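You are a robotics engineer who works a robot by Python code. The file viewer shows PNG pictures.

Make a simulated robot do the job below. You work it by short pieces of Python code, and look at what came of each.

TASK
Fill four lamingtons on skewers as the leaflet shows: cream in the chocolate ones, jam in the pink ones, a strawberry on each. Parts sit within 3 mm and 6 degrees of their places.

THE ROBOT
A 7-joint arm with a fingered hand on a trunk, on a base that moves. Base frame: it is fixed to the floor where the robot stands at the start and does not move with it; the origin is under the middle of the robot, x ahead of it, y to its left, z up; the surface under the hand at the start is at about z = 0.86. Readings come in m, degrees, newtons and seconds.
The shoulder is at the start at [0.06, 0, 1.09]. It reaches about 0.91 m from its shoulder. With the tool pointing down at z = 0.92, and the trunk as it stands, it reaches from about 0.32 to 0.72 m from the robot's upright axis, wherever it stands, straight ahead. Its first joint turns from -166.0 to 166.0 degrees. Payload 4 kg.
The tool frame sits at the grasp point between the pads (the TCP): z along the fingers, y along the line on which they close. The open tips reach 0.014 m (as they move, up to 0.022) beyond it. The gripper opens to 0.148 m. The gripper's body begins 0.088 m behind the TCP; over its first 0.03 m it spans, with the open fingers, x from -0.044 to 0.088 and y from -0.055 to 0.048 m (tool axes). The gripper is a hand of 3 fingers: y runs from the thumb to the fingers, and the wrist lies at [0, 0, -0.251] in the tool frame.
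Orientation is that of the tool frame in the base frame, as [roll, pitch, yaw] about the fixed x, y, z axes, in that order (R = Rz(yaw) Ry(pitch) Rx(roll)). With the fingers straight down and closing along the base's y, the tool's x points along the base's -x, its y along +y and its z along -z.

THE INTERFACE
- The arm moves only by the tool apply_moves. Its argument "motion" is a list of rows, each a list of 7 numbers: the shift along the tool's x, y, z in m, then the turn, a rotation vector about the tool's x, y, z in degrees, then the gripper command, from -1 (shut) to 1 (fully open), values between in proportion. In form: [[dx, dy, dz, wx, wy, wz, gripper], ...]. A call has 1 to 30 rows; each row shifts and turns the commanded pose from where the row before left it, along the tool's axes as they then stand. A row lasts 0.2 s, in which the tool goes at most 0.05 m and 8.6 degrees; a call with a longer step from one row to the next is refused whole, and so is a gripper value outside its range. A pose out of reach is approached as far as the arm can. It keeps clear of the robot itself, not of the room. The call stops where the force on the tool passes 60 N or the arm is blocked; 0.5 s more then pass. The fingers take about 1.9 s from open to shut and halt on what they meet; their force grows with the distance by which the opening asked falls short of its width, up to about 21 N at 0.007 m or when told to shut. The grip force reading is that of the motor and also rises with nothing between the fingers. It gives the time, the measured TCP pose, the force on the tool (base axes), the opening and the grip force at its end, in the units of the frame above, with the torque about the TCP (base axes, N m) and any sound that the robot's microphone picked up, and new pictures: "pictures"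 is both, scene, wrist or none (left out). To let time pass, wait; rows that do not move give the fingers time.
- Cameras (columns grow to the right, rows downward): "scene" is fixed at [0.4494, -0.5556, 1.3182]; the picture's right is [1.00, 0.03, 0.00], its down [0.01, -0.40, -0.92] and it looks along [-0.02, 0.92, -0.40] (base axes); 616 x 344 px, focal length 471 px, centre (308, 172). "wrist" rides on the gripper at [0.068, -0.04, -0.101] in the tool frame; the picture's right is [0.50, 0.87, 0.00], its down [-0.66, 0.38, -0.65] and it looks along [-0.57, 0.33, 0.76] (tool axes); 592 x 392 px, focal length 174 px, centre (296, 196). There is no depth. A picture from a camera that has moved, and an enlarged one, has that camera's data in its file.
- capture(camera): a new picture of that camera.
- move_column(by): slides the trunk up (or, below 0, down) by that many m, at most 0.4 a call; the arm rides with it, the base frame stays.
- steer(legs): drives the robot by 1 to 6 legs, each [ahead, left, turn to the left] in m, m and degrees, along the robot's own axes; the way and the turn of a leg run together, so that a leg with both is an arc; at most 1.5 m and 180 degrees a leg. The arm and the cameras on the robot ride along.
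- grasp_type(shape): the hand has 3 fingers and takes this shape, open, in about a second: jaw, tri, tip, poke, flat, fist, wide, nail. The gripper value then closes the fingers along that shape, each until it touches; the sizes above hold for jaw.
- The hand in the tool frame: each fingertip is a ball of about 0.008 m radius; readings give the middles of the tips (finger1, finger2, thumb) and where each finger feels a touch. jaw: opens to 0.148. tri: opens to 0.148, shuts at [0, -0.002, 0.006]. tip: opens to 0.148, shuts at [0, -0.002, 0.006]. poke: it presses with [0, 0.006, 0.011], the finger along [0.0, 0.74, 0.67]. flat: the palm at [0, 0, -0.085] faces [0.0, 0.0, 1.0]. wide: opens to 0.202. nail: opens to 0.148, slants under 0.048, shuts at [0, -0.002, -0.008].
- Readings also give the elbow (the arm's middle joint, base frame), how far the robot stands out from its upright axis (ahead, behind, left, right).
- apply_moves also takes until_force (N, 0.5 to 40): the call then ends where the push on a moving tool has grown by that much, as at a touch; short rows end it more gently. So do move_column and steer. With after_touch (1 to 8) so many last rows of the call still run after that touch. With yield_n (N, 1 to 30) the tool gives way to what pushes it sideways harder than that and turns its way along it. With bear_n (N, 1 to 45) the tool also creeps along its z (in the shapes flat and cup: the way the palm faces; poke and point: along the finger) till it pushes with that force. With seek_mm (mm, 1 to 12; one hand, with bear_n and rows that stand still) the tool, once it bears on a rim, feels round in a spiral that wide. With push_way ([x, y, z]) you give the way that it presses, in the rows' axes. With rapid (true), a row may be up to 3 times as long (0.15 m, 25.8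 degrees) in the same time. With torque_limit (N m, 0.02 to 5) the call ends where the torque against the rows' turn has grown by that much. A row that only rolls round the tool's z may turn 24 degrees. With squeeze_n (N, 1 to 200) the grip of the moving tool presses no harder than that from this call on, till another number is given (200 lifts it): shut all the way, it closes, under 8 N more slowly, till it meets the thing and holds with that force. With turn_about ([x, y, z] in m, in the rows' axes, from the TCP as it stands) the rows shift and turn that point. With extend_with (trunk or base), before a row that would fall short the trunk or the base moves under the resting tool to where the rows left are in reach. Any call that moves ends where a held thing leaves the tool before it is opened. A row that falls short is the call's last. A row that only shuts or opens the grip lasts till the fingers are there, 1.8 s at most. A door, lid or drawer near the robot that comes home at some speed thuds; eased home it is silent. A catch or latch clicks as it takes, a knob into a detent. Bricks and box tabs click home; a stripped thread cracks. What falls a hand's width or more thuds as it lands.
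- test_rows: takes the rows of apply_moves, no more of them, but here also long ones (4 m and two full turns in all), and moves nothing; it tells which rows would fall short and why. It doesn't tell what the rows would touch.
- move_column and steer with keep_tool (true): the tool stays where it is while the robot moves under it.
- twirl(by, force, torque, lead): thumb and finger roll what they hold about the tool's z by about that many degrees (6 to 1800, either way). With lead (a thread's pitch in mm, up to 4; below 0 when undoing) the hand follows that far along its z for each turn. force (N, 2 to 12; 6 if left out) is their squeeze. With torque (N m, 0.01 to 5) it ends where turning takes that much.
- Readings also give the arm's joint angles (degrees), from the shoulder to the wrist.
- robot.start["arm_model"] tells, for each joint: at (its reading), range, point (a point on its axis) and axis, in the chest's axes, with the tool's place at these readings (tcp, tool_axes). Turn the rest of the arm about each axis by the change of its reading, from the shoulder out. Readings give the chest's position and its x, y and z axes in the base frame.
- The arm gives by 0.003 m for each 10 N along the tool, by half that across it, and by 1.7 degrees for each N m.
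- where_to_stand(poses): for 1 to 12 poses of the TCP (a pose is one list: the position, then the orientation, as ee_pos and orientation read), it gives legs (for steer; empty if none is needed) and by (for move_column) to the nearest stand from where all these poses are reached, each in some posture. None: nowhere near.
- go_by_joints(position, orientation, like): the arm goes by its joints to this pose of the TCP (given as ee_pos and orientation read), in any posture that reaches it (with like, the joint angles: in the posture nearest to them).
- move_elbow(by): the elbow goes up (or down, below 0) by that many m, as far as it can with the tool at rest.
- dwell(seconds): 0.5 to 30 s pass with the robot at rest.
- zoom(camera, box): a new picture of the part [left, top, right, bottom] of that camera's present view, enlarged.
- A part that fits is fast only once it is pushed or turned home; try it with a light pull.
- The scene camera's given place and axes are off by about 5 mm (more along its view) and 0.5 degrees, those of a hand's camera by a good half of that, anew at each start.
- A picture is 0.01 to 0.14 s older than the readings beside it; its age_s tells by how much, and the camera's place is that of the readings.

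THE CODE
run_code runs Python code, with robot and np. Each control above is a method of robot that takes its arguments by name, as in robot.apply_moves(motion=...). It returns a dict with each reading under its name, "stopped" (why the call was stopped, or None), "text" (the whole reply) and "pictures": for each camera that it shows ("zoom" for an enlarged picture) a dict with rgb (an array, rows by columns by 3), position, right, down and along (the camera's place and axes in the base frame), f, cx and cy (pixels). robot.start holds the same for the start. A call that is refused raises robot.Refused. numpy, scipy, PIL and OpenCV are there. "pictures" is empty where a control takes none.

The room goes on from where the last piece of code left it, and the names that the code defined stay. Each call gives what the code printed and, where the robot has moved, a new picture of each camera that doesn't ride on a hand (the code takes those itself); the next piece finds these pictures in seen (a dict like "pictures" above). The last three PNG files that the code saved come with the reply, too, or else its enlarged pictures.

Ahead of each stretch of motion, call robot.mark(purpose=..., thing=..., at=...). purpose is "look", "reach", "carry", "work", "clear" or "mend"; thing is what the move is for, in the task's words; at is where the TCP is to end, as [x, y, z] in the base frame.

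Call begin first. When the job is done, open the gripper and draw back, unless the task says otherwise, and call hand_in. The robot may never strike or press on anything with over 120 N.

Request:
begin()

```text
The code runs in /workdir/runs/start0.
clock: 0.0
ee_pos: [0.3236, -0.0195, 1.1682]
orientation: [180.0, 0.1, 180.0]
ft_force: [0.2, 0.1, -0.9]
ft_torque: [-0.01, -0.03, -0.01]
grip_width: 0.1479
gripper_force: 0.1
shape: jaw
fingertips: [[0.0702, 0.0412, 0.007], [-0.0704, 0.0401, 0.0056], [-0.0012, -0.0816, 0.0055]]
joint angles: [-47.6, -22.8, -36.7, 113.7, -13.5, 85.1, -75.7]
elbow: [0.007, -0.0921, 1.4126]
trunk travel left (down, up): [-0.525, 0.065]
robot x, y, heading: [-0.0023, 0.0017, 0.2]
stands out: [0.406, 0.285, 0.336, 0.261]
chest position: [0.0002, 0.0001, 1.0904]
chest axes: [[1.0, 0.0, 0.0], [0.0, 1.0, 0.0], [0.0, 0.0, 1.0]]
at 0 s; pictures: scene
```

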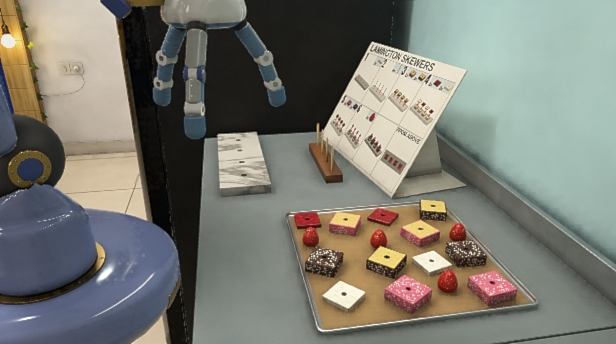

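```python
from PIL import Image
import json
print(robot.start.keys())
print({k:v for k,v in robot.start.items() if k not in('pictures','text')})
def save(p,name): Image.fromarray(p['rgb']).save(name)
z=robot.zoom(camera='scene',box=[315,30,475,200]); print(z['text']); 
zp=z['pictures']['zoom']; print(zp['rgb'].shape,{k:v for k,v in zp.items() if k!='rgb'}); save(zp,'z1.png')
z=robot.zoom(camera='scene',box=[280,185,545,340]);save(z['pictures']['zoom'],'z2.png')
z=robot.zoom(camera='scene',box=[200,110,360,205]);save(z['pictures']['zoom'],'z3.png')
```

```text
dict_keys(['stopped', 'text', 'clock', 'ee_pos', 'orientation', 'ft_force', 'ft_torque', 'grip_width', 'gripper_force', 'shape', 'fingertips', 'joint angles', 'elbow', 'trunk travel left (down, up)', 'robot x, y, heading', 'stands out', 'chest position', 'chest axes', 'pictures', 'arm_model'])
{'stopped': None, 'clock': 0.0, 'ee_pos': [0.3236, -0.0195, 1.1682], 'orientation': [180.0, 0.1, 180.0], 'ft_force': [0.2, 0.1, -0.9], 'ft_torque': [-0.01, -0.03, -0.01], 'grip_width': 0.1479, 'gripper_force': 0.1, 'shape': 'jaw', 'fingertips': [[0.0702, 0.0412, 0.007], [-0.0704, 0.0401, 0.0056], [-0.0012, -0.0816, 0.0055]], 'joint angles': [-47.6, -22.8, -36.7, 113.7, -13.5, 85.1, -75.7], 'elbow': [0.007, -0.0921, 1.4126], 'trunk travel left (down, up)': [-0.525, 0.065], 'robot x, y, heading': [-0.0023, 0.0017, 0.2], 'stands out': [0.406, 0.285, 0.336, 0.261], 'chest position': [0.0002, 0.0001, 1.0904], 'chest axes': [[1.0, 0.0, 0.0], [0.0, 1.0, 0.0], [0.0, 0.0, 1.0]], 'arm_model': {'at': [-47.63, -22.84, -36.7, 113.66, -13.45, 85.14, -75.69], 'range': [[-164.0, 164.0], [-84.0, 118.0], [-147.0, 147.0], [2.0, 147.0], [-164.0, 164.0], [-115.0, 115.0], [-172.0, 172.0]], 'point': [[0.06, 0.0, -0.1617], [0.06, 0.0, 0.0002], [0.0336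, -0.029, 0.0933], [0.0063, -0.0913, 0.3218], [0.1112, -0.0733, 0.3484], [0.3235, -0.0192, 0.3297], [0.3235, -0.0192, 0.2597]], 'axis': [[0.0, 0.0, -1.0], [-0.7388, 0.6739, 0.0], [-0.2615, -0.2868, 0.9216], [-0.2212, 0.9472, 0.2319], [0.9655, 0.2463, -0.0849], [-0.2471, 0.969, 0.0002], [-0.0002, 0.0001, -1.0]], 'slides': [False, False, False, False, False, False, False], 'tcp': [0.3235, -0.0191, 0.079], 'tool_axes': [[-1.0, 0.0, 0.0002], [0.0, 1.0, 0.0001], [-0.0002, 0.0001, -1.0]]}}
2.02 times; it has an f, cx and cy of its own
(344, 616, 3) {'position': array([ 0.4494, -0.5556,  1.3182]), 'right': array([0.9997, 0.0263, 0.    ]), 'down': array([ 0.0105, -0.4011, -0.916 ]), 'along': array([-0.0241,  0.9157, -0.4012]), 'f': 952.8, 'cx': 132.0, 'cy': 287.3, 'age_s': 0.088}
at 0 s; pictures: z1.png, z2.png, z3.png
```

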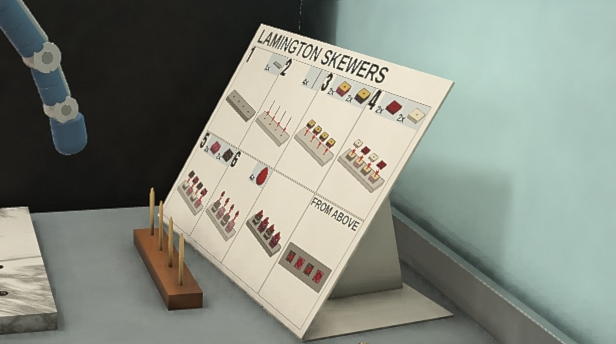

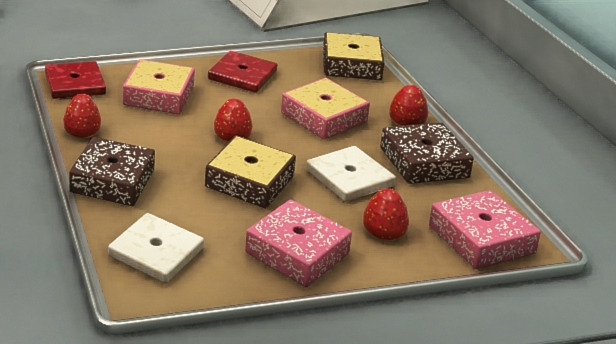

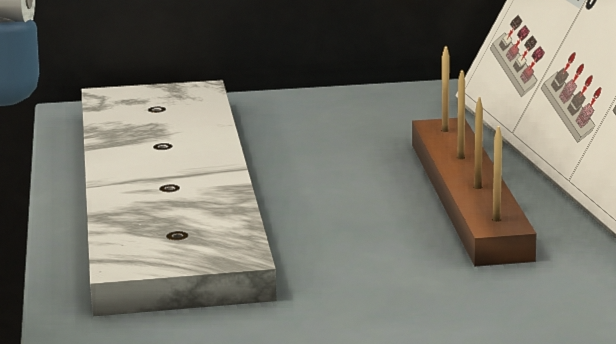

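```python
def zoom(box,name=None,cam='scene',up=1):
    z=robot.zoom(camera=cam,box=box)['pictures']['zoom']
    if name:
        im=Image.fromarray(z['rgb'])
        if up!=1: im=im.resize((im.width*up,im.height*up),Image.LANCZOS)
        im.save(name)
    return z
zoom([345,40,447,97],'z1.png',up=2);zoom([355,72,457,129],'z2.png',up=2);zoom([320,92,422,149],'z3.png',up=2)
```

```text
at 0 s; pictures: z1.png, z2.png, z3.png
```

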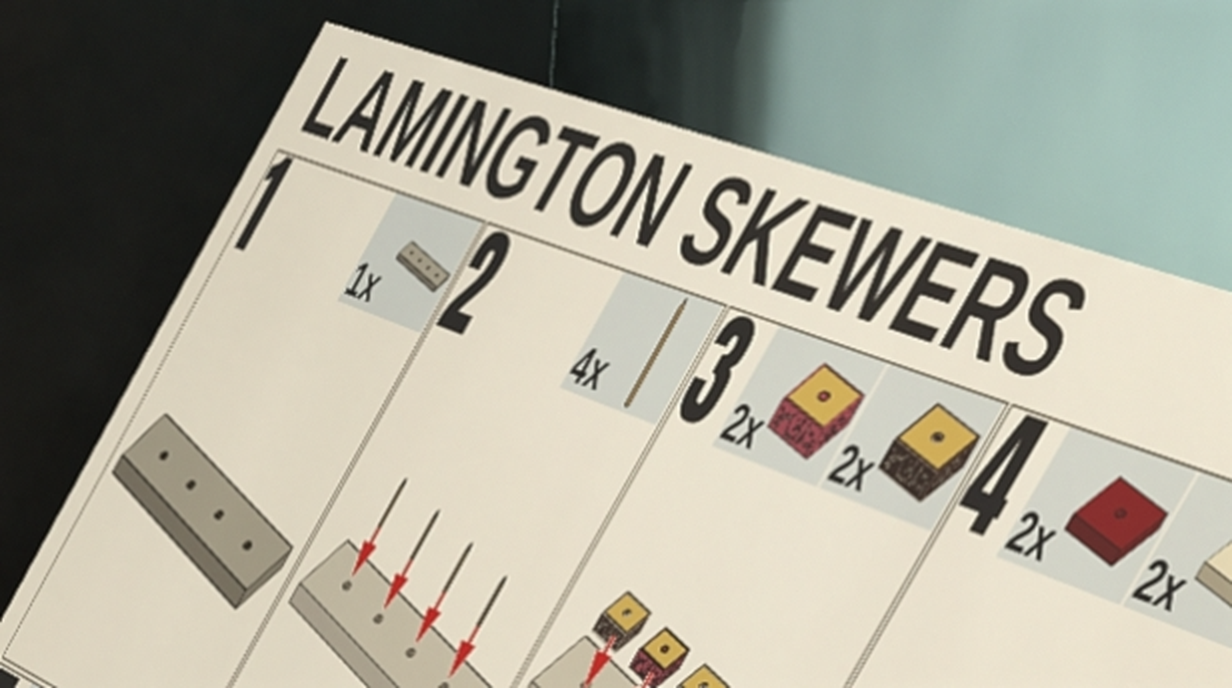

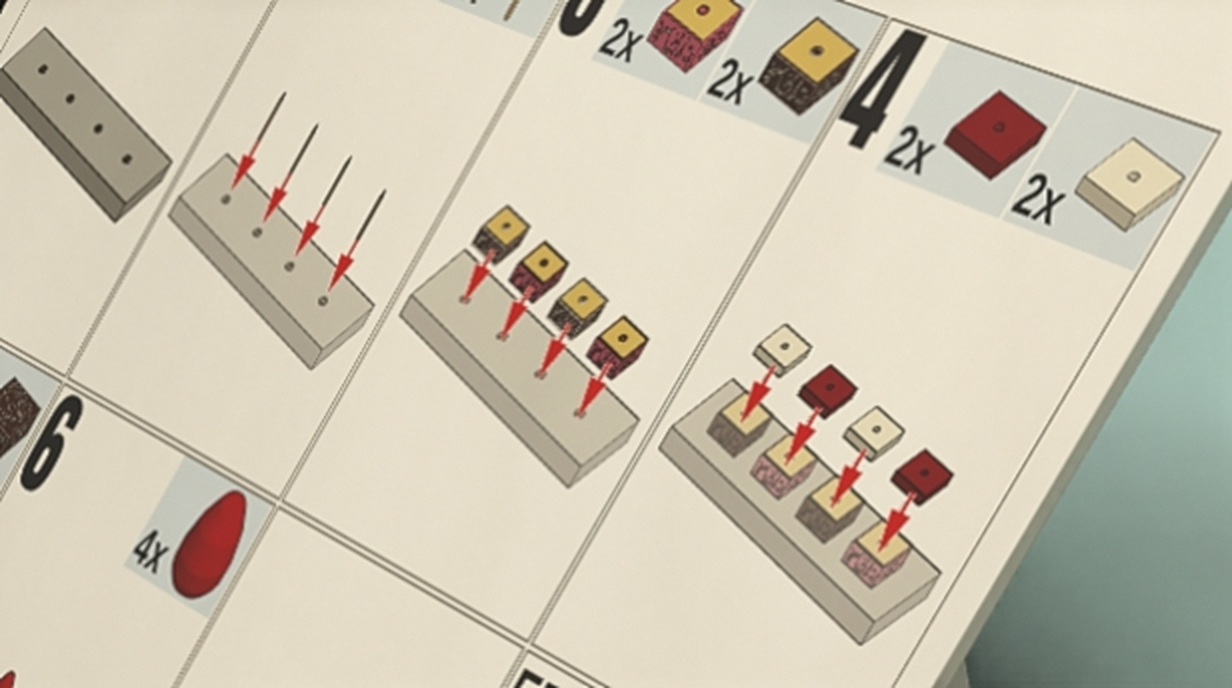

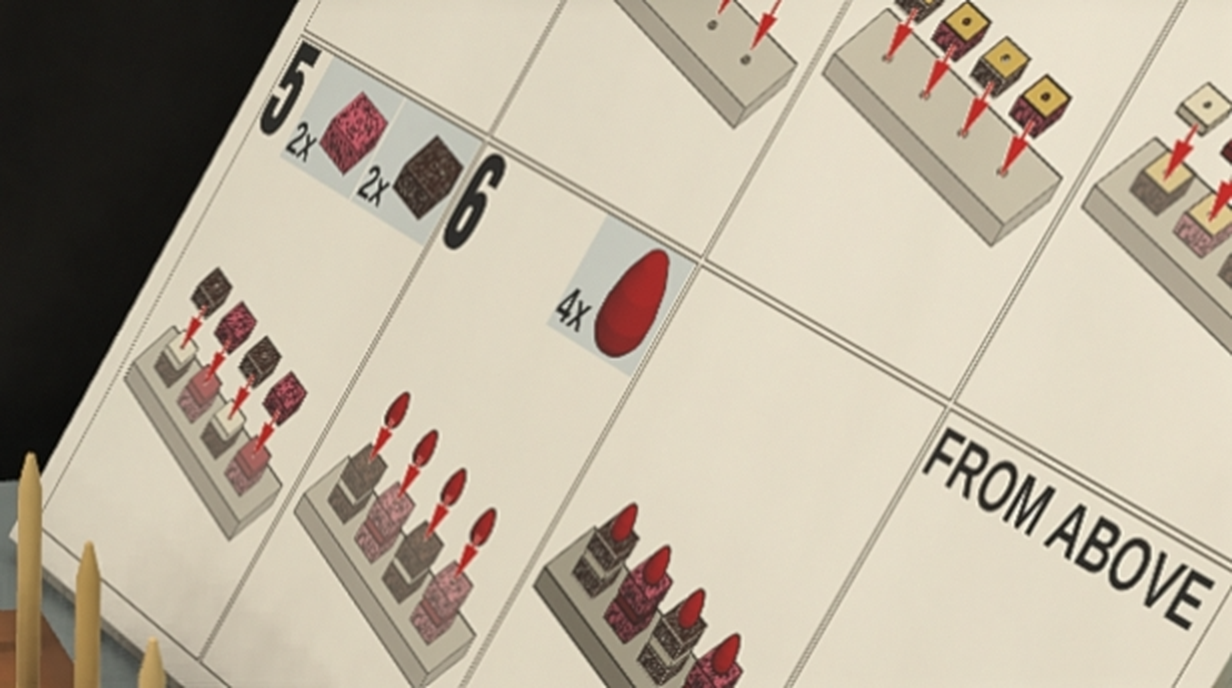

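```python
zoom([335,125,437,182],'z1.png',up=2)
w=robot.capture(camera='wrist')['pictures']['wrist']; print({k:v for k,v in w.items() if k!='rgb'})
Image.fromarray(w['rgb']).resize((1184,784),Image.LANCZOS).save('w.png')
w0=w
```

```text
{'position': array([ 0.2544, -0.0582,  1.2695]), 'right': array([-4.994e-01,  8.663e-01, -8.000e-04]), 'down': array([0.6559, 0.3786, 0.653 ]), 'along': array([ 0.5661,  0.3257, -0.7573]), 'f': 173.8, 'cx': 296.0, 'cy': 196.0, 'age_s': 0.028}
at 0 s; pictures: z1.png, w.png
```

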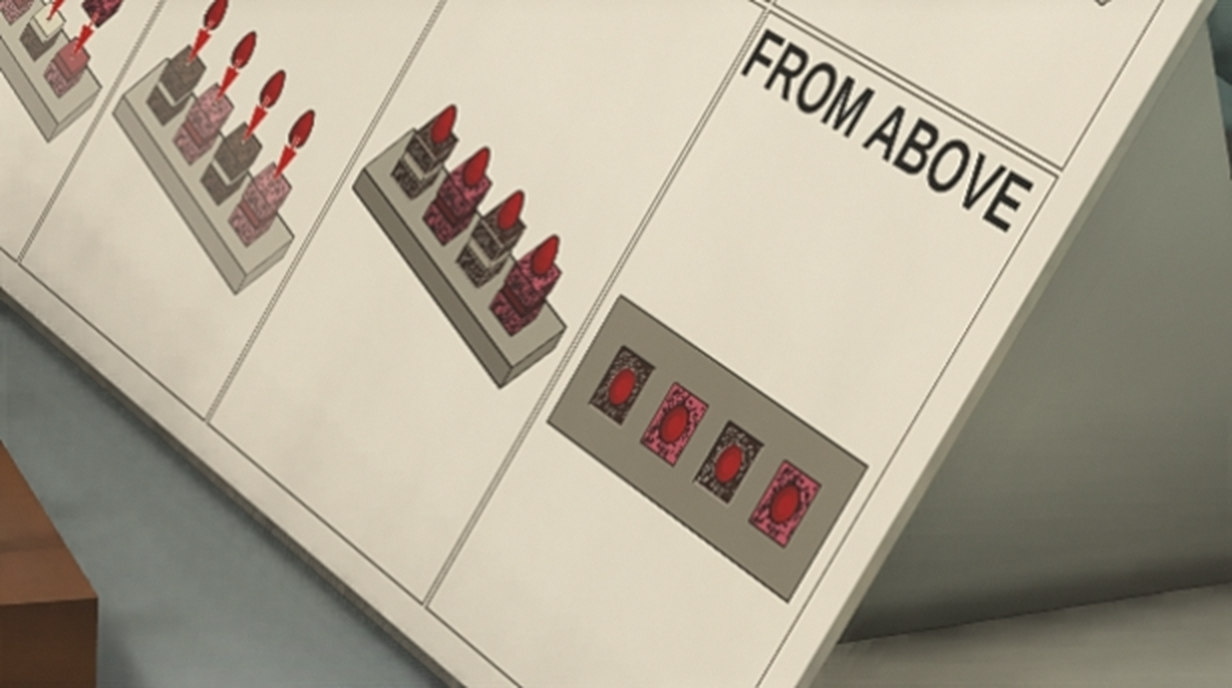

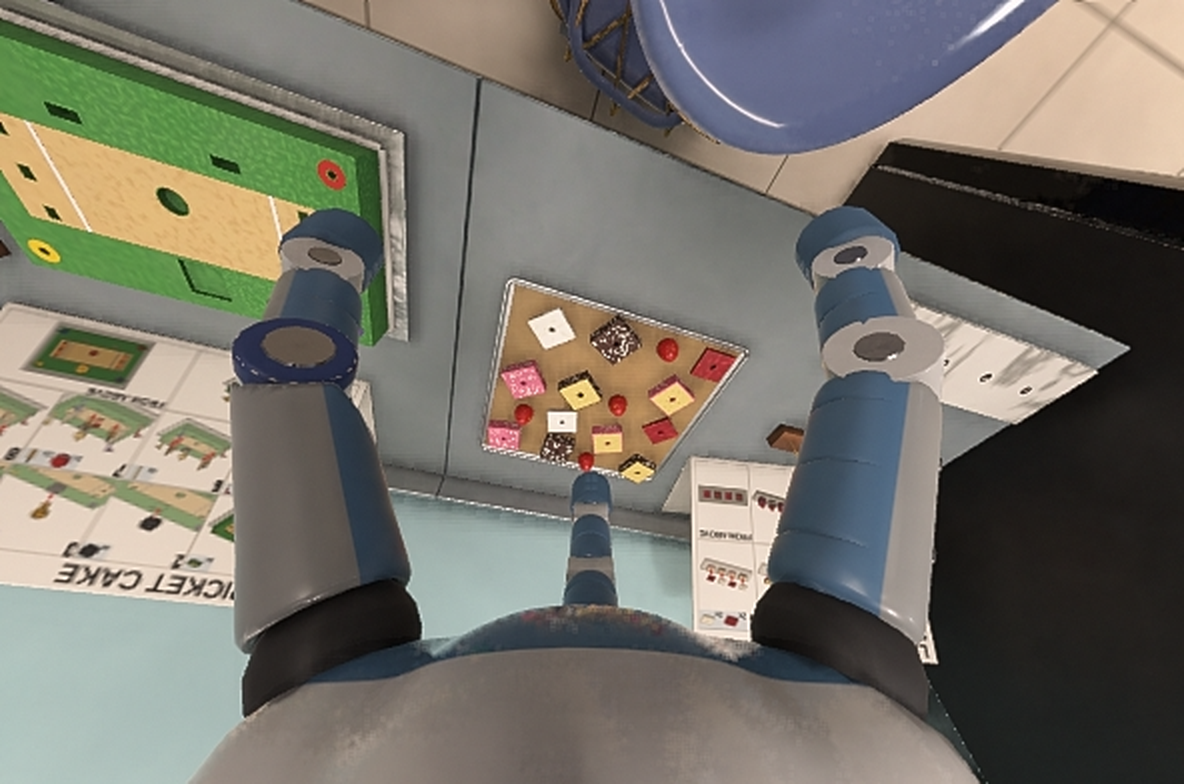

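```python
import cv2, pickle
from scipy.spatial.transform import Rotation as Rot
from scipy.optimize import least_squares
np.set_printoptions(precision=4,suppress=True,linewidth=160)
def ray(p,u,v):
    d=p['along']+p['right']*(u-p['cx'])/p['f']+p['down']*(v-p['cy'])/p['f']; return d/np.linalg.norm(d)
def onz(p,u,v,z):
    d=ray(p,u,v); return p['position']+d*(z-p['position'][2])/d[2]
def proj(p,X):
    X=np.asarray(X,float)-p['position']; w=X@p['along']
    return np.stack([p['cx']+p['f']*(X@p['right'])/w,p['cy']+p['f']*(X@p['down'])/w],-1)
def tri(obs):
    A=np.zeros((3,3));b=np.zeros(3)
    for p,u,v in obs:
        d=ray(p,u,v);M=np.eye(3)-np.outer(d,d);A+=M;b+=M@p['position']
    X=np.linalg.solve(A,b)
    return X,[np.linalg.norm(np.cross(X-p['position'],ray(p,u,v))) for p,u,v in obs]
CAM={'scene':(616,344,robot.start['pictures']['scene']),'wrist':(592,392,w0)}
def mosaic(cam,box,S=6):
    W,H,base=CAM[cam]; tw,th=W/S,H/S
    l,t,r,b=box
    nx=int(np.ceil((r-l)/(tw-2)));ny=int(np.ceil((b-t)/(th-2)))
    out=np.zeros((int((b-t)*S),int((r-l)*S),3),np.uint8)
    F=base['f']*S; CX=(base['cx']-l)*S; CY=(base['cy']-t)*S
    for j in range(ny):
        for i in range(nx):
            x0=min(max(l-1+i*(tw-2),0),W-tw); y0=min(max(t-1+j*(th-2),0),H-th)
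            z=robot.zoom(camera=cam,box=[x0,y0,x0+tw,y0+th])['pictures']['zoom']
            s=F/z['f']
            # continuous coords: pixel centre i <-> i+0.5
            M=np.array([[s,0,CX-s*z['cx']+0.5*s-0.5],[0,s,CY-s*z['cy']+0.5*s-0.5]])
            im=cv2.warpAffine(z['rgb'],M,out.shape[1::-1],flags=cv2.INTER_LINEAR)
            m=cv2.warpAffine(np.pad(np.ones((H-4,W-4),np.uint8),2),M,out.shape[1::-1],flags=cv2.INTER_NEAREST)>0
            out[m]=im[m]
    q=dict(z);q.update(rgb=out,f=F,cx=CX,cy=CY);return q
sT=mosaic('scene',[280,190,545,340]); save(sT,'sT.png')
sB=mosaic('scene',[205,115,355,205]); save(sB,'sB.png')
wT=mosaic('wrist',[235,132,385,246]); save(wT,'wT.png')
print(sT['rgb'].shape,sB['rgb'].shape,wT['rgb'].shape)
```

```text
(900, 1590, 3) (540, 900, 3) (684, 900, 3)
at 0 s; pictures: sT.png, sB.png, wT.png
```

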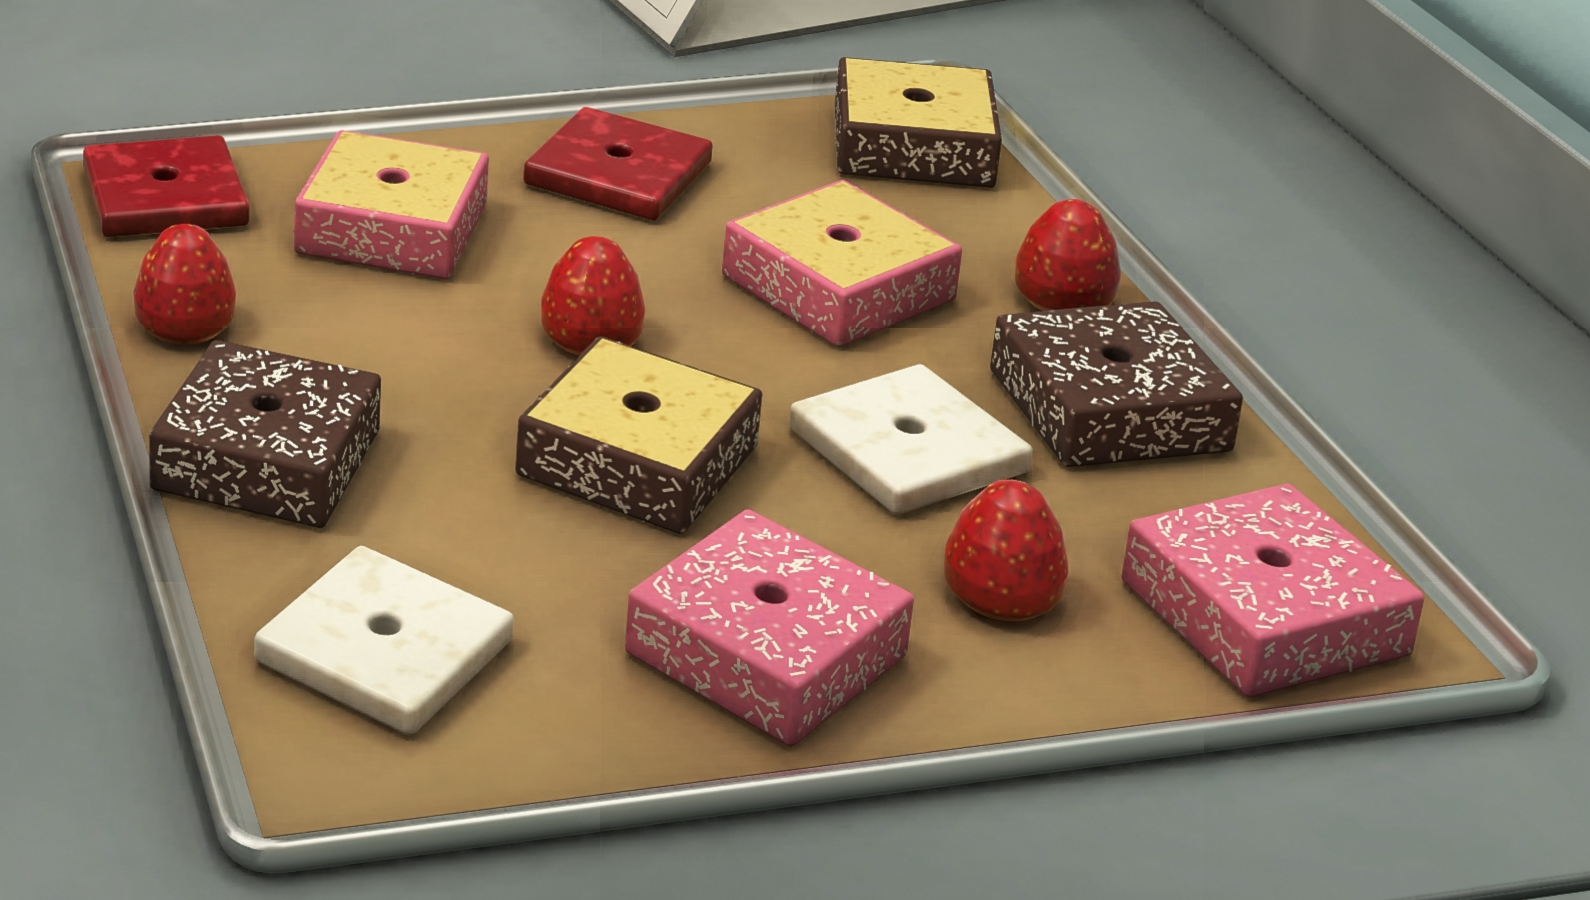

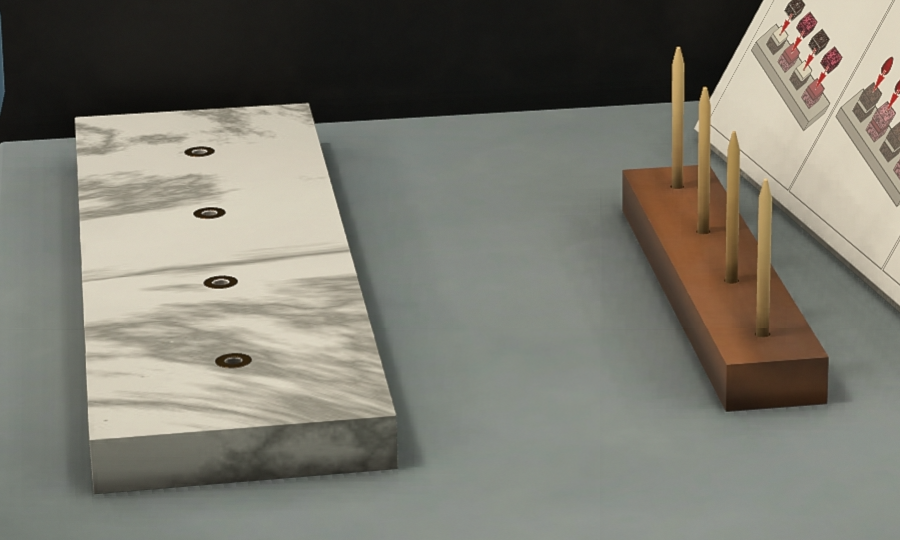

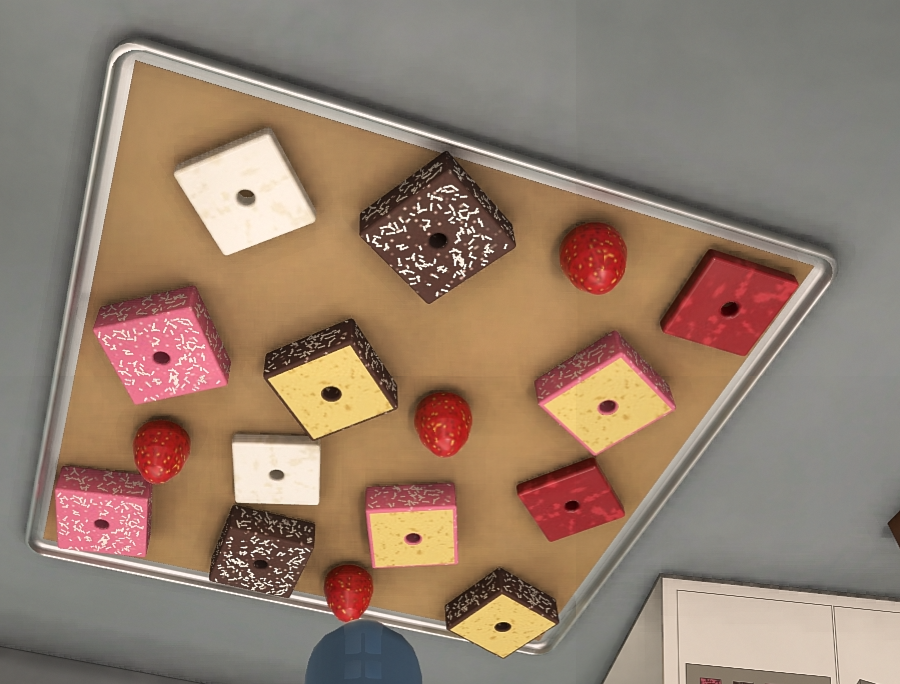

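```python
H={'jamA':((164,173),(730,309)),'pbA':((393,175),(607,406)),'jamB':((619,150),(572,505)),'cbB':((918,94),(503,626)),
'pbB':((843,233),(413,538)),'ctA':((266,402),(438,240)),'cbA':((641,402),(331,394)),'crB':((909,425),(276,474)),'ctB':((1116,354),(260,564)),
'crA':((384,624),(245,197)),'ptA':((770,593),(161,357)),'ptB':((1273,557),(101,524))}
for k,(a,b) in H.items():
    X,e=tri([(sT,a[0]+.5,a[1]+.5),(wT,b[0]+.5,b[1]+.5)]);print(k,X,np.round(e,4))
wB=mosaic('wrist',[440,140,580,225]); save(wB,'wB.png')
wR=mosaic('wrist',[335,200,420,330]); save(wR,'wR.png')
for u,v in [(199,151),(209,213),(220,282),(233,360),(75,117),(309,103),(395,416),(89,440)]: print(onz(sB,u,v,0.885))
for u,v in [(94,493),(397,468),(726,411),(827,403)]: print(onz(sB,u,v,0.86))
for u,v in [(677,186),(703,232),(731,281),(762,333)]: print(onz(sB,u,v,0.882))
```

```text
jamA [0.4267 0.2418 0.8692] [0.0008 0.0008]
pbA [0.499  0.2228 0.8799] [0.0011 0.0011]
jamB [0.5752 0.261  0.8689] [0.001 0.001]
cbB [0.6762 0.2828 0.8794] [0.0009 0.0009]
pbB [0.6338 0.1912 0.8796] [0.001 0.001]
ctA [0.4583 0.0959 0.88  ] [0.0011 0.0011]
cbA [0.561  0.0983 0.8802] [0.0009 0.0009]
crB [0.6362 0.1048 0.8694] [0.0011 0.0011]
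ctB [0.6976 0.1261 0.8797] [0.001 0.001]
crA [0.4873 0.0145 0.8698] [0.0011 0.0011]
ptA [0.582  0.016  0.8798] [0.0012 0.0012]
ptB [0.7109 0.0337 0.8798] [0.0011 0.0011]
[0.2284 0.6433 0.885 ]
[0.2453 0.5657 0.885 ]
[0.262 0.489 0.885]
[0.2788 0.4124 0.885 ]
[0.1629 0.6884 0.885 ]
[0.2696 0.7114 0.885 ]
[0.3447 0.3645 0.885 ]
[0.2383 0.3417 0.885 ]
[0.2367 0.3497 0.86  ]
[0.3438 0.3729 0.86  ]
[0.465  0.4254 0.86  ]
[0.5039 0.4337 0.86  ]
[0.4447 0.6119 0.882 ]
[0.4561 0.5567 0.882 ]
[0.4673 0.5027 0.882 ]
[0.4788 0.4501 0.882 ]
at 0 s; pictures: wB.png, wR.png
```

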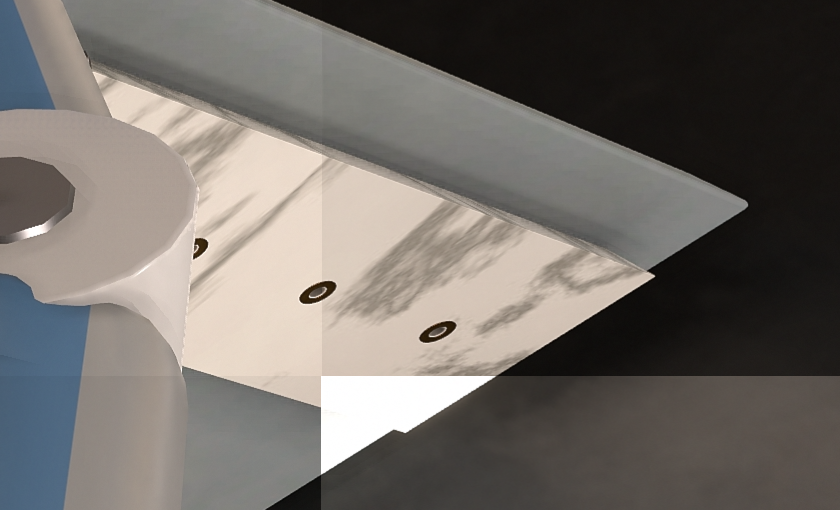

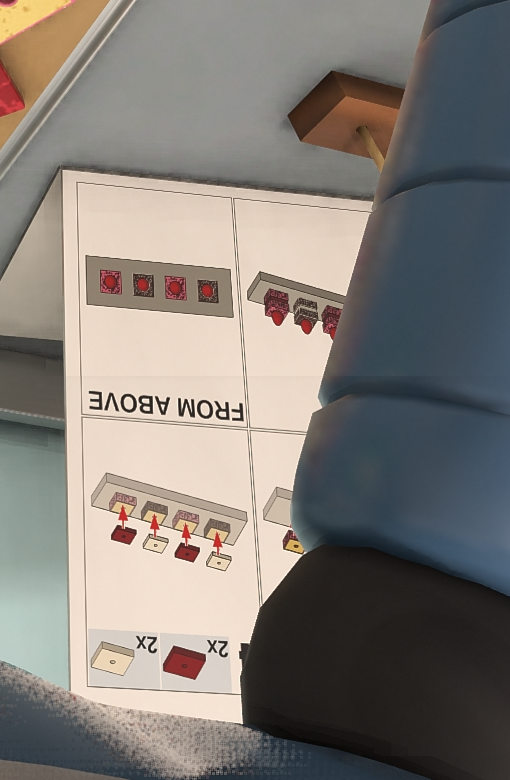

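```python
sH=mosaic('scene',[90,0,300,150],S=5); save(sH,'sH.png')
sL=mosaic('scene',[0,90,260,344],S=4); save(sL,'sL.png')
wL=mosaic('wrist',[250,0,592,330],S=3); 
im=(255*(wL['rgb']/255.)**0.6).astype(np.uint8); Image.fromarray(im).save('wL.png')
print(tri([(sB,199.5,151.5),(wB,438,331.5)]),tri([(sB,209.5,213.5),(wB,318,292.5)]),tri([(sB,75,117),(wB,655,276)]),tri([(sB,309.5,103),(wB,405,433)]),sep='\n')
print(tri([(sB,762.5,333),(wR,362,130)]),tri([(sB,828,357),(wR,288,117)]),tri([(sB,727,364),(wR,331,71)]),sep='\n')
s0=robot.start['pictures']['scene']
for u,v in [(205,138),(193,340)]: print(onz(s0,u,v,0.86))
for u,v in [(1130/2,348/2),(480/2,79/2),(810/2,214/2)]: print(onz(w0,u,v,0.86))
```

```text
(array([0.2232, 0.6718, 0.8743]), [np.float64(0.00014903841015085048), np.float64(0.00014903841015085248)])
(array([0.2408, 0.591 , 0.8749]), [np.float64(0.00014374615768918128), np.float64(0.00014374615768928368)])
(array([0.1555, 0.7199, 0.874 ]), [np.float64(8.689914247363233e-05), np.float64(8.689914247379647e-05)])
(array([0.2653, 0.7441, 0.8739]), [np.float64(0.00012645387819804066), np.float64(0.00012645387819793094)])
(array([0.4793, 0.4638, 0.8759]), [np.float64(0.0001795978002778676), np.float64(0.00017959780027789734)])
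(array([0.499 , 0.4248, 0.8774]), [np.float64(0.00701144830737464), np.float64(0.007011448307374681)])
(array([0.4602, 0.4134, 0.8792]), [np.float64(0.007122266772527065), np.float64(0.00712226677252724)])
[0.1163 0.7284 0.86  ]
[ 0.2829 -0.0734  0.86  ]
[0.1133 0.7297 0.86  ]
[ 0.2959 -0.1478  0.86  ]
[0.2233 0.1949 0.86  ]
at 0 s; pictures: sH.png, sL.png, wL.png
```

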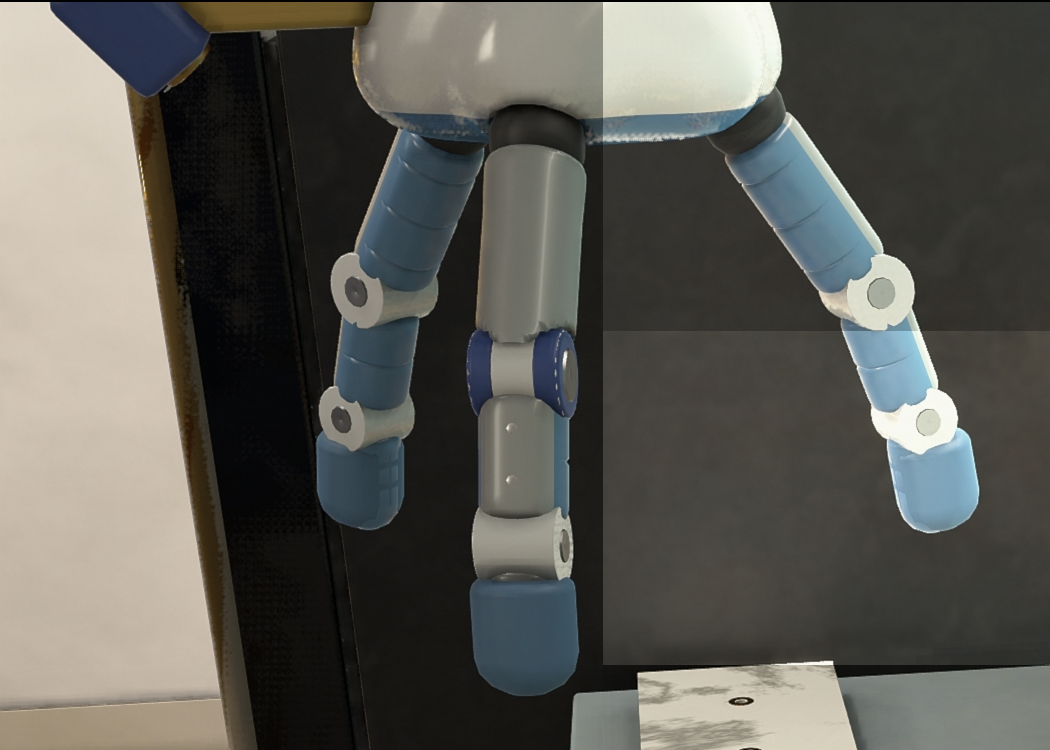

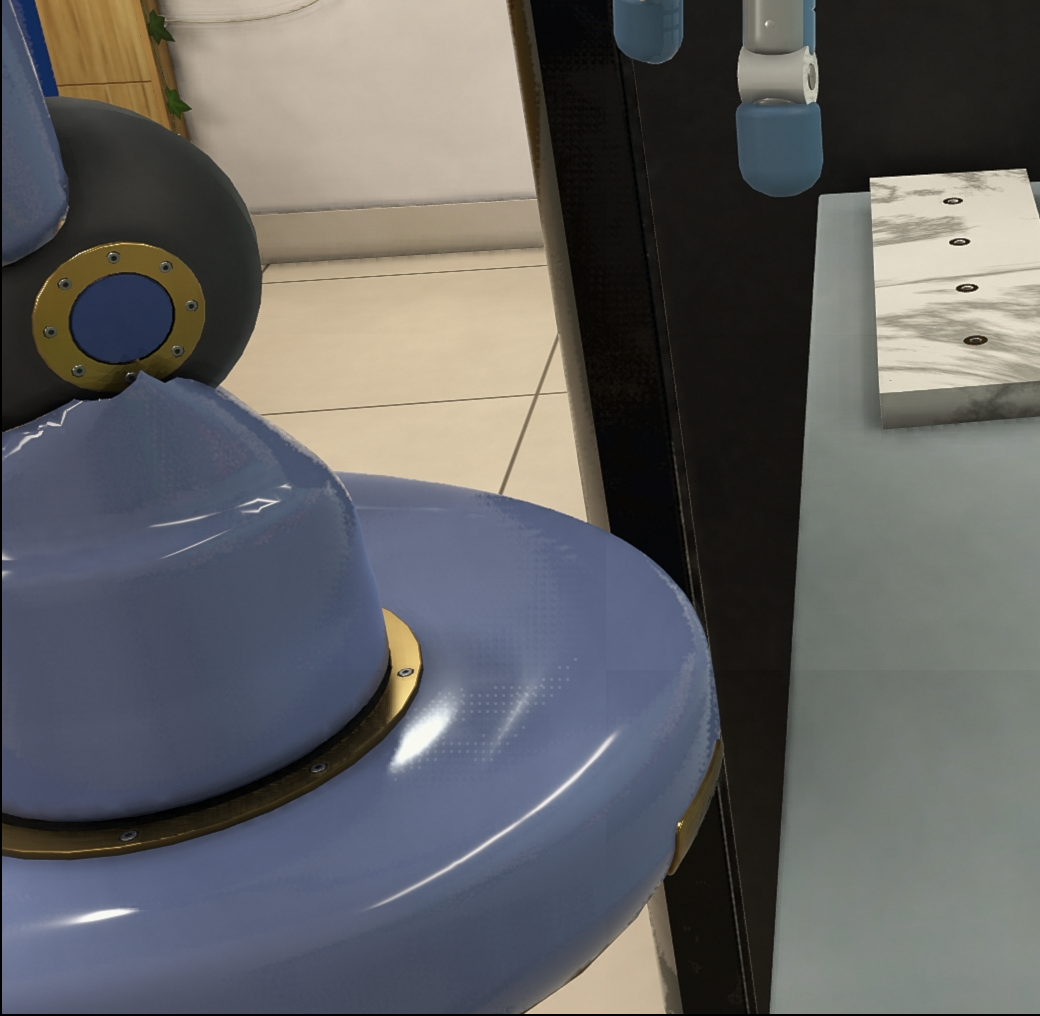

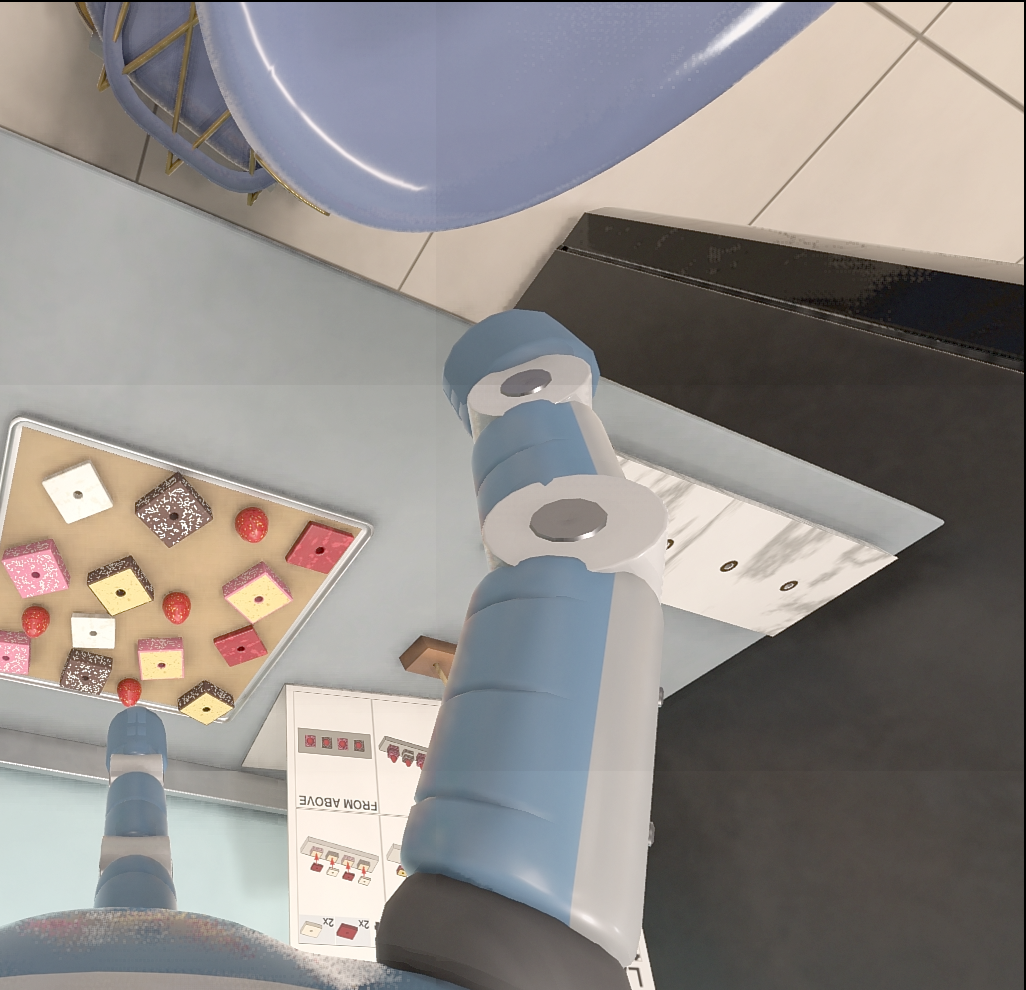

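```python
for u,v in [(585,212),(557,250),(512,308)]: print('fridge floor',onz(wL,u,v,0.0),onz(wL,u,v,0.03))
for u,v in [(943,521),(665,694),(0,127),(470,321),(605,379)]: print('table',onz(wL,u,v,0.86))
for u,v in [(270,190),(175,170),(102,88),(80,10)]: print('base',onz(wL,u,v,0.05),onz(wL,u,v,0.2))
for u,v in [(330,213),(420,231),(600,170),(230,110)]: print('trunk',onz(wL,u,v,0.9))
# vertical fridge edge: intersect horizontal traces from both cameras
def hor(p,u,v):
    d=ray(p,u,v);return p['position'][:2],d[:2]/np.linalg.norm(d[:2])
for (a,b) in [((sL,680,500),(wL,1020,370)),((sL,595,500),(wL,1020,284))]:
    p1,d1=hor(*a);p2,d2=hor(*b);t=np.linalg.solve(np.c_[d1,-d2],p2-p1);print(p1+t[0]*d1)
P=[[0.228,0.66,0.89,180,0,180],[0.445,0.625,0.93,180,0,180],[0.676,0.283,0.87,180,0,180],[0.711,0.034,0.87,180,0,180],[0.279,0.42,0.89,180,0,180],[0.228,0.66,1.0,180,0,180]]
print(robot.where_to_stand(poses=P)['text'])
```

```text
fridge floor [-0.0917  0.7634  0.    ] [-0.0835  0.744   0.03  ]
fridge floor [-0.0255  0.7762  0.    ] [-0.0189  0.7565  0.03  ]
fridge floor [0.0891 0.7936 0.    ] [0.093  0.7734 0.03  ]
table [0.1138 0.7266 0.86  ]
table [0.3819 0.7788 0.86  ]
table [ 0.2907 -0.1313  0.86  ]
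table [0.2215 0.198  0.86  ]
table [0.1965 0.3232 0.86  ]
base [0.1952 0.1904 0.05  ] [0.2025 0.1598 0.2   ]
base [0.259  0.0214 0.05  ] [0.2584 0.0117 0.2   ]
base [ 0.2294 -0.1439  0.05  ] [ 0.2324 -0.1333  0.2   ]
base [ 0.1676 -0.2149  0.05  ] [ 0.1783 -0.1957  0.2   ]
trunk [0.2274 0.0539 0.9   ]
trunk [0.2074 0.1059 0.9   ]
trunk [0.1384 0.1695 0.9   ]
trunk [ 0.2208 -0.0224  0.9   ]
[0.0514 0.5412]
[-0.5844  1.9343]
legs: [[0.225, 0.225, 0.0], [0.0, 0.0, 15.0]]
by: -0.2
at 0 s; pictures: scene
```

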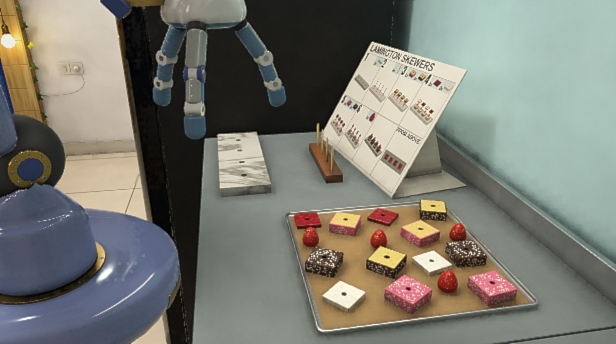

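```python
C={'jamA':[(84,142),(221,134),(249,202),(102,213)],'pbA':[(340,129),(489,152),(449,226),(295,200)],'jamB':[(585,106),(712,143),(657,200),(524,163)],
'cbB':[(840,56),(993,68),(1001,140),(842,124)],'pbB':[(842,179),(963,244),(842,290),(723,222)],'ctA':[(217,340),(381,373),(326,470),(150,433)],
'cbA':[(601,336),(763,391),(686,476),(518,420)],'crB':[(918,363),(1033,446),(897,490),(790,404)],'ctB':[(997,315),(1161,301),(1243,394),(1069,411)],
'crA':[(360,545),(514,613),(411,713),(254,638)],'ptA':[(747,508),(914,593),(795,686),(628,593)],'ptB':[(1130,520),(1289,483),(1425,592),(1254,638)]}
parts={}
for k,c in C.items():
    a,b=H[k];X,e=tri([(sT,a[0]+.5,a[1]+.5),(wT,b[0]+.5,b[1]+.5)])
    P=np.array([onz(sT,u,v,X[2])[:2] for u,v in c]);E=np.roll(P,-1,0)-P
    ang=np.degrees(np.angle(np.sum(np.exp(4j*np.arctan2(E[:,1],E[:,0]))))/4)
    parts[k]=dict(p=X,ang=ang);print(k,X,'ang %.1f'%ang,np.linalg.norm(E,axis=1))
SB={'s1':((185,285),(594,257)),'s2':((593,296),(443,422)),'s3':((1068,256),(349,591)),'s4':((1006,551),(162,449))}
for k,(a,b) in SB.items():
    X,e=tri([(sT,*a),(wT,*b)]);parts[k]=dict(p=X);print(k,X,e, 'dia',102/sT['f']*((X-sT['position'])@sT['along']))
for u,v in [(64,162),(264,836),(1505,679)]: print('paper',onz(sT,u,v,0.862))
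print(tri([(sT,264,836),(wT,136,60)]),tri([(sT,64,162),(wT,811,266)]))
print(tri([(sL,716,745),(wL,329,213)]),tri([(sL,678,825),(wL,260,163)]))
for u,v in [(720,720),(712,650)]: print(onz(sL,u,v,0.9))
```

```text
jamA [0.4267 0.2418 0.8692] ang 10.0 [0.0456 0.0456 0.0469 0.0468]
pbA [0.499  0.2228 0.8799] ang -17.7 [0.0492 0.0494 0.0489 0.0489]
jamB [0.5752 0.261  0.8689] ang -31.2 [0.0463 0.0446 0.0462 0.0467]
cbB [0.6762 0.2828 0.8794] ang -10.1 [0.0507 0.0518 0.0501 0.0498]
pbB [0.6338 0.1912 0.8796] ang 35.1 [0.0484 0.0496 0.048  0.0498]
ctA [0.4583 0.0959 0.88  ] ang -19.4 [0.0484 0.0492 0.0495 0.0495]
cbA [0.561  0.0983 0.8802] ang -32.4 [0.0493 0.0485 0.0485 0.0505]
crB [0.6362 0.1048 0.8694] ang 28.3 [0.0463 0.0466 0.0453 0.0459]
ctB [0.6976 0.1261 0.8797] ang 10.0 [0.0503 0.0485 0.051  0.049 ]
crA [0.4873 0.0145 0.8698] ang -35.7 [0.0461 0.0472 0.0459 0.0471]
ptA [0.582  0.016  0.8798] ang -44.2 [0.0492 0.0505 0.0488 0.0501]
ptB [0.7109 0.0337 0.8798] ang 20.9 [0.0493 0.0485 0.0516 0.0495]
s1 [0.4341 0.1643 0.8744] [np.float64(0.0017397286344934307), np.float64(0.0017397286344932065)] dia 0.03024701485087019
s2 [0.5543 0.1603 0.8747] [np.float64(0.0019099122421188176), np.float64(0.0019099122421188184)] dia 0.030003199083334132
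s3 [0.7001 0.1865 0.8747] [np.float64(0.0018758892740154678), np.float64(0.0018758892740156198)] dia 0.03074280477527854
s4 [0.6464 0.0421 0.8736] [np.float64(0.0019104585437168431), np.float64(0.001910458543717022)] dia 0.026033106939564944
paper [0.3935 0.2624 0.862 ]
paper [ 0.458  -0.0509  0.862 ]
paper [0.7635 0.0118 0.862 ]
(array([ 0.457 , -0.0505,  0.8607]), [np.float64(0.0013069958895037266), np.float64(0.0013069958895036789)]) (array([0.3925, 0.2635, 0.8606]), [np.float64(0.0011001601905570248), np.float64(0.0011001601905570315)])
(array([0.2251, 0.0655, 0.8605]), [np.float64(0.000240095750534621), np.float64(0.00024009575053466663)]) (array([0.2272, 0.0107, 0.8644]), [np.float64(0.0004313434335031122), np.float64(0.00043134343350309675)])
[0.2419 0.0274 0.9   ]
[0.2257 0.074  0.9   ]
at 0 s; pictures: none, as the robot has not moved
```

```python
TH=np.radians(11.8); nv=np.array([np.cos(TH),np.sin(TH),0]); tv=np.array([-np.sin(TH),np.cos(TH),0])
disp=nv*0.008+tv*0.14
b=Rot.from_euler('z',-TH/2).apply(disp); print(b)
tcp=disp+Rot.from_euler('z',TH).apply(robot.start['ee_pos'])
robot.mark(purpose='reach',thing='skewers',at=list(map(float,tcp)))
r=robot.steer(legs=[[float(b[0]),float(b[1]),11.8]]); print(r['text'])
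w1=robot.capture(camera='wrist')['pictures']['wrist']
Image.fromarray(w1['rgb']).resize((1184,784),Image.LANCZOS).save('w.png')
def toolR(r): return Rot.from_euler('xyz',r['orientation'],degrees=True).as_matrix()
for rr,ww in((robot.start,w0),(r,w1)):
    R=toolR(rr);print(R.T@(ww['position']-rr['ee_pos']),R.T@ww['right'],R.T@ww['down'],R.T@ww['along'])
```

```text
[-0.0064  0.1401  0.    ]
clock: 1.8
ee_pos: [0.3012, 0.184, 1.1696]
orientation: [180.0, 0.1, -168.6]
ft_force: [0.8, -0.5, 0.7]
ft_torque: [0.05, -0.02, 0.02]
grip_width: 0.1479
gripper_force: 0.1
shape: jaw
fingertips: [[0.0702, 0.0412, 0.007], [-0.0704, 0.0401, 0.0056], [-0.0012, -0.0816, 0.0055]]
joint angles: [-47.6, -22.8, -36.7, 113.7, -13.5, 85.1, -75.7]
elbow: [0.0059, 0.0494, 1.4158]
trunk travel left (down, up): [-0.525, 0.065]
robot x, y, heading: [-0.0164, 0.1374, 11.3]
stands out: [0.406, 0.305, 0.336, 0.292]
chest position: [-0.0205, 0.1387, 1.0901]
chest axes: [[0.9802, 0.198, 0.0], [-0.198, 0.9802, -0.0005], [-0.0001, 0.0005, 1.0]]
[ 0.069  -0.0387 -0.1014] [ 0.4994  0.8663 -0.0001] [-0.657   0.3786 -0.6519] [-0.5648  0.3257  0.7583]
[ 0.0704 -0.039  -0.1009] [ 0.4997  0.8661 -0.0009] [-0.6568  0.3783 -0.6523] [-0.5647  0.3265  0.758 ]
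at 2 s; pictures: scene, w.png
```

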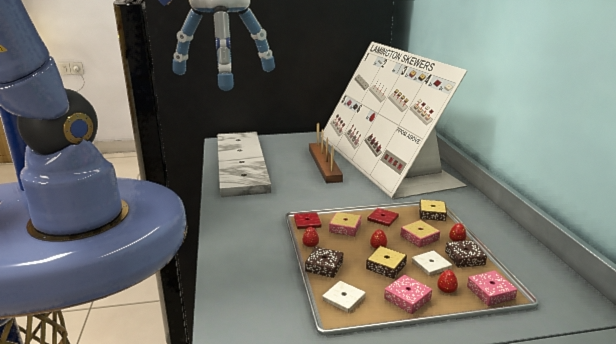

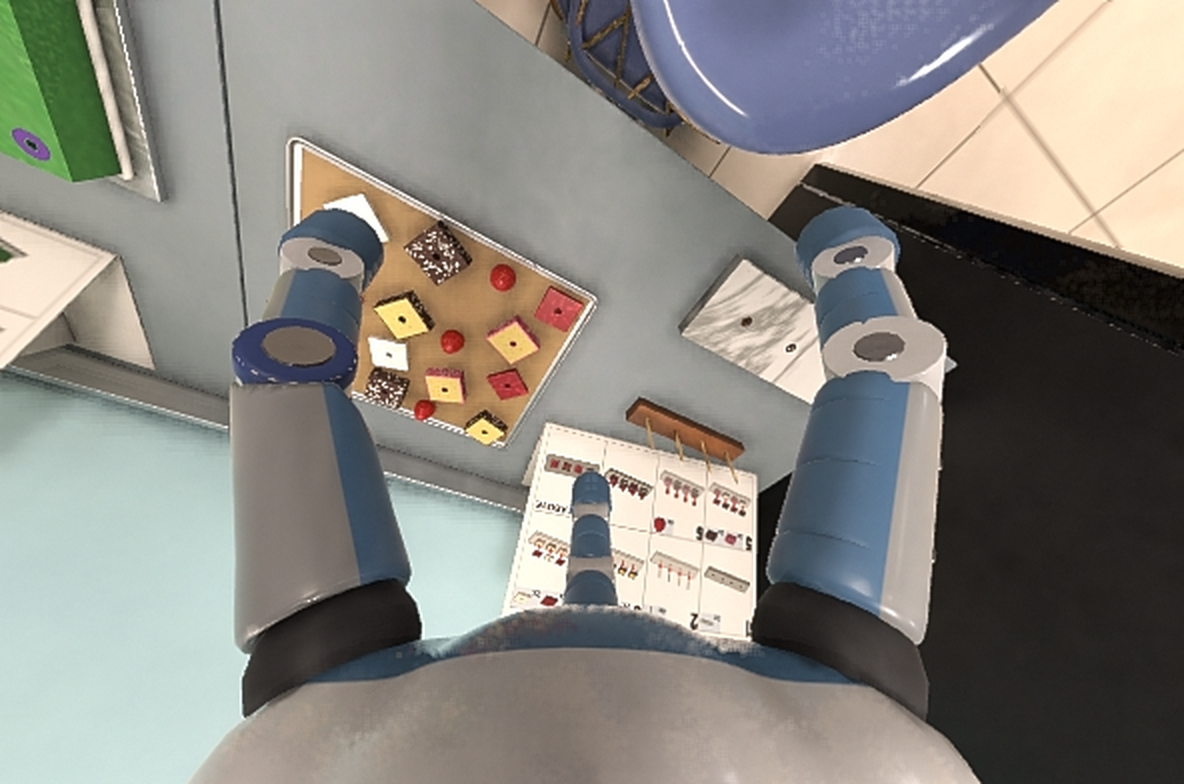

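```python
r1=r
w1B=mosaic('wrist',[250,120,420,325]); save(w1B,'w1B.png')
w1T=mosaic('wrist',[135,60,310,232]); save(w1T,'w1T.png')
sF=mosaic('scene',[305,35,475,205],S=5); save(sF,'sF.png')
```

```text
at 2 s; pictures: w1B.png, w1T.png, sF.png
```

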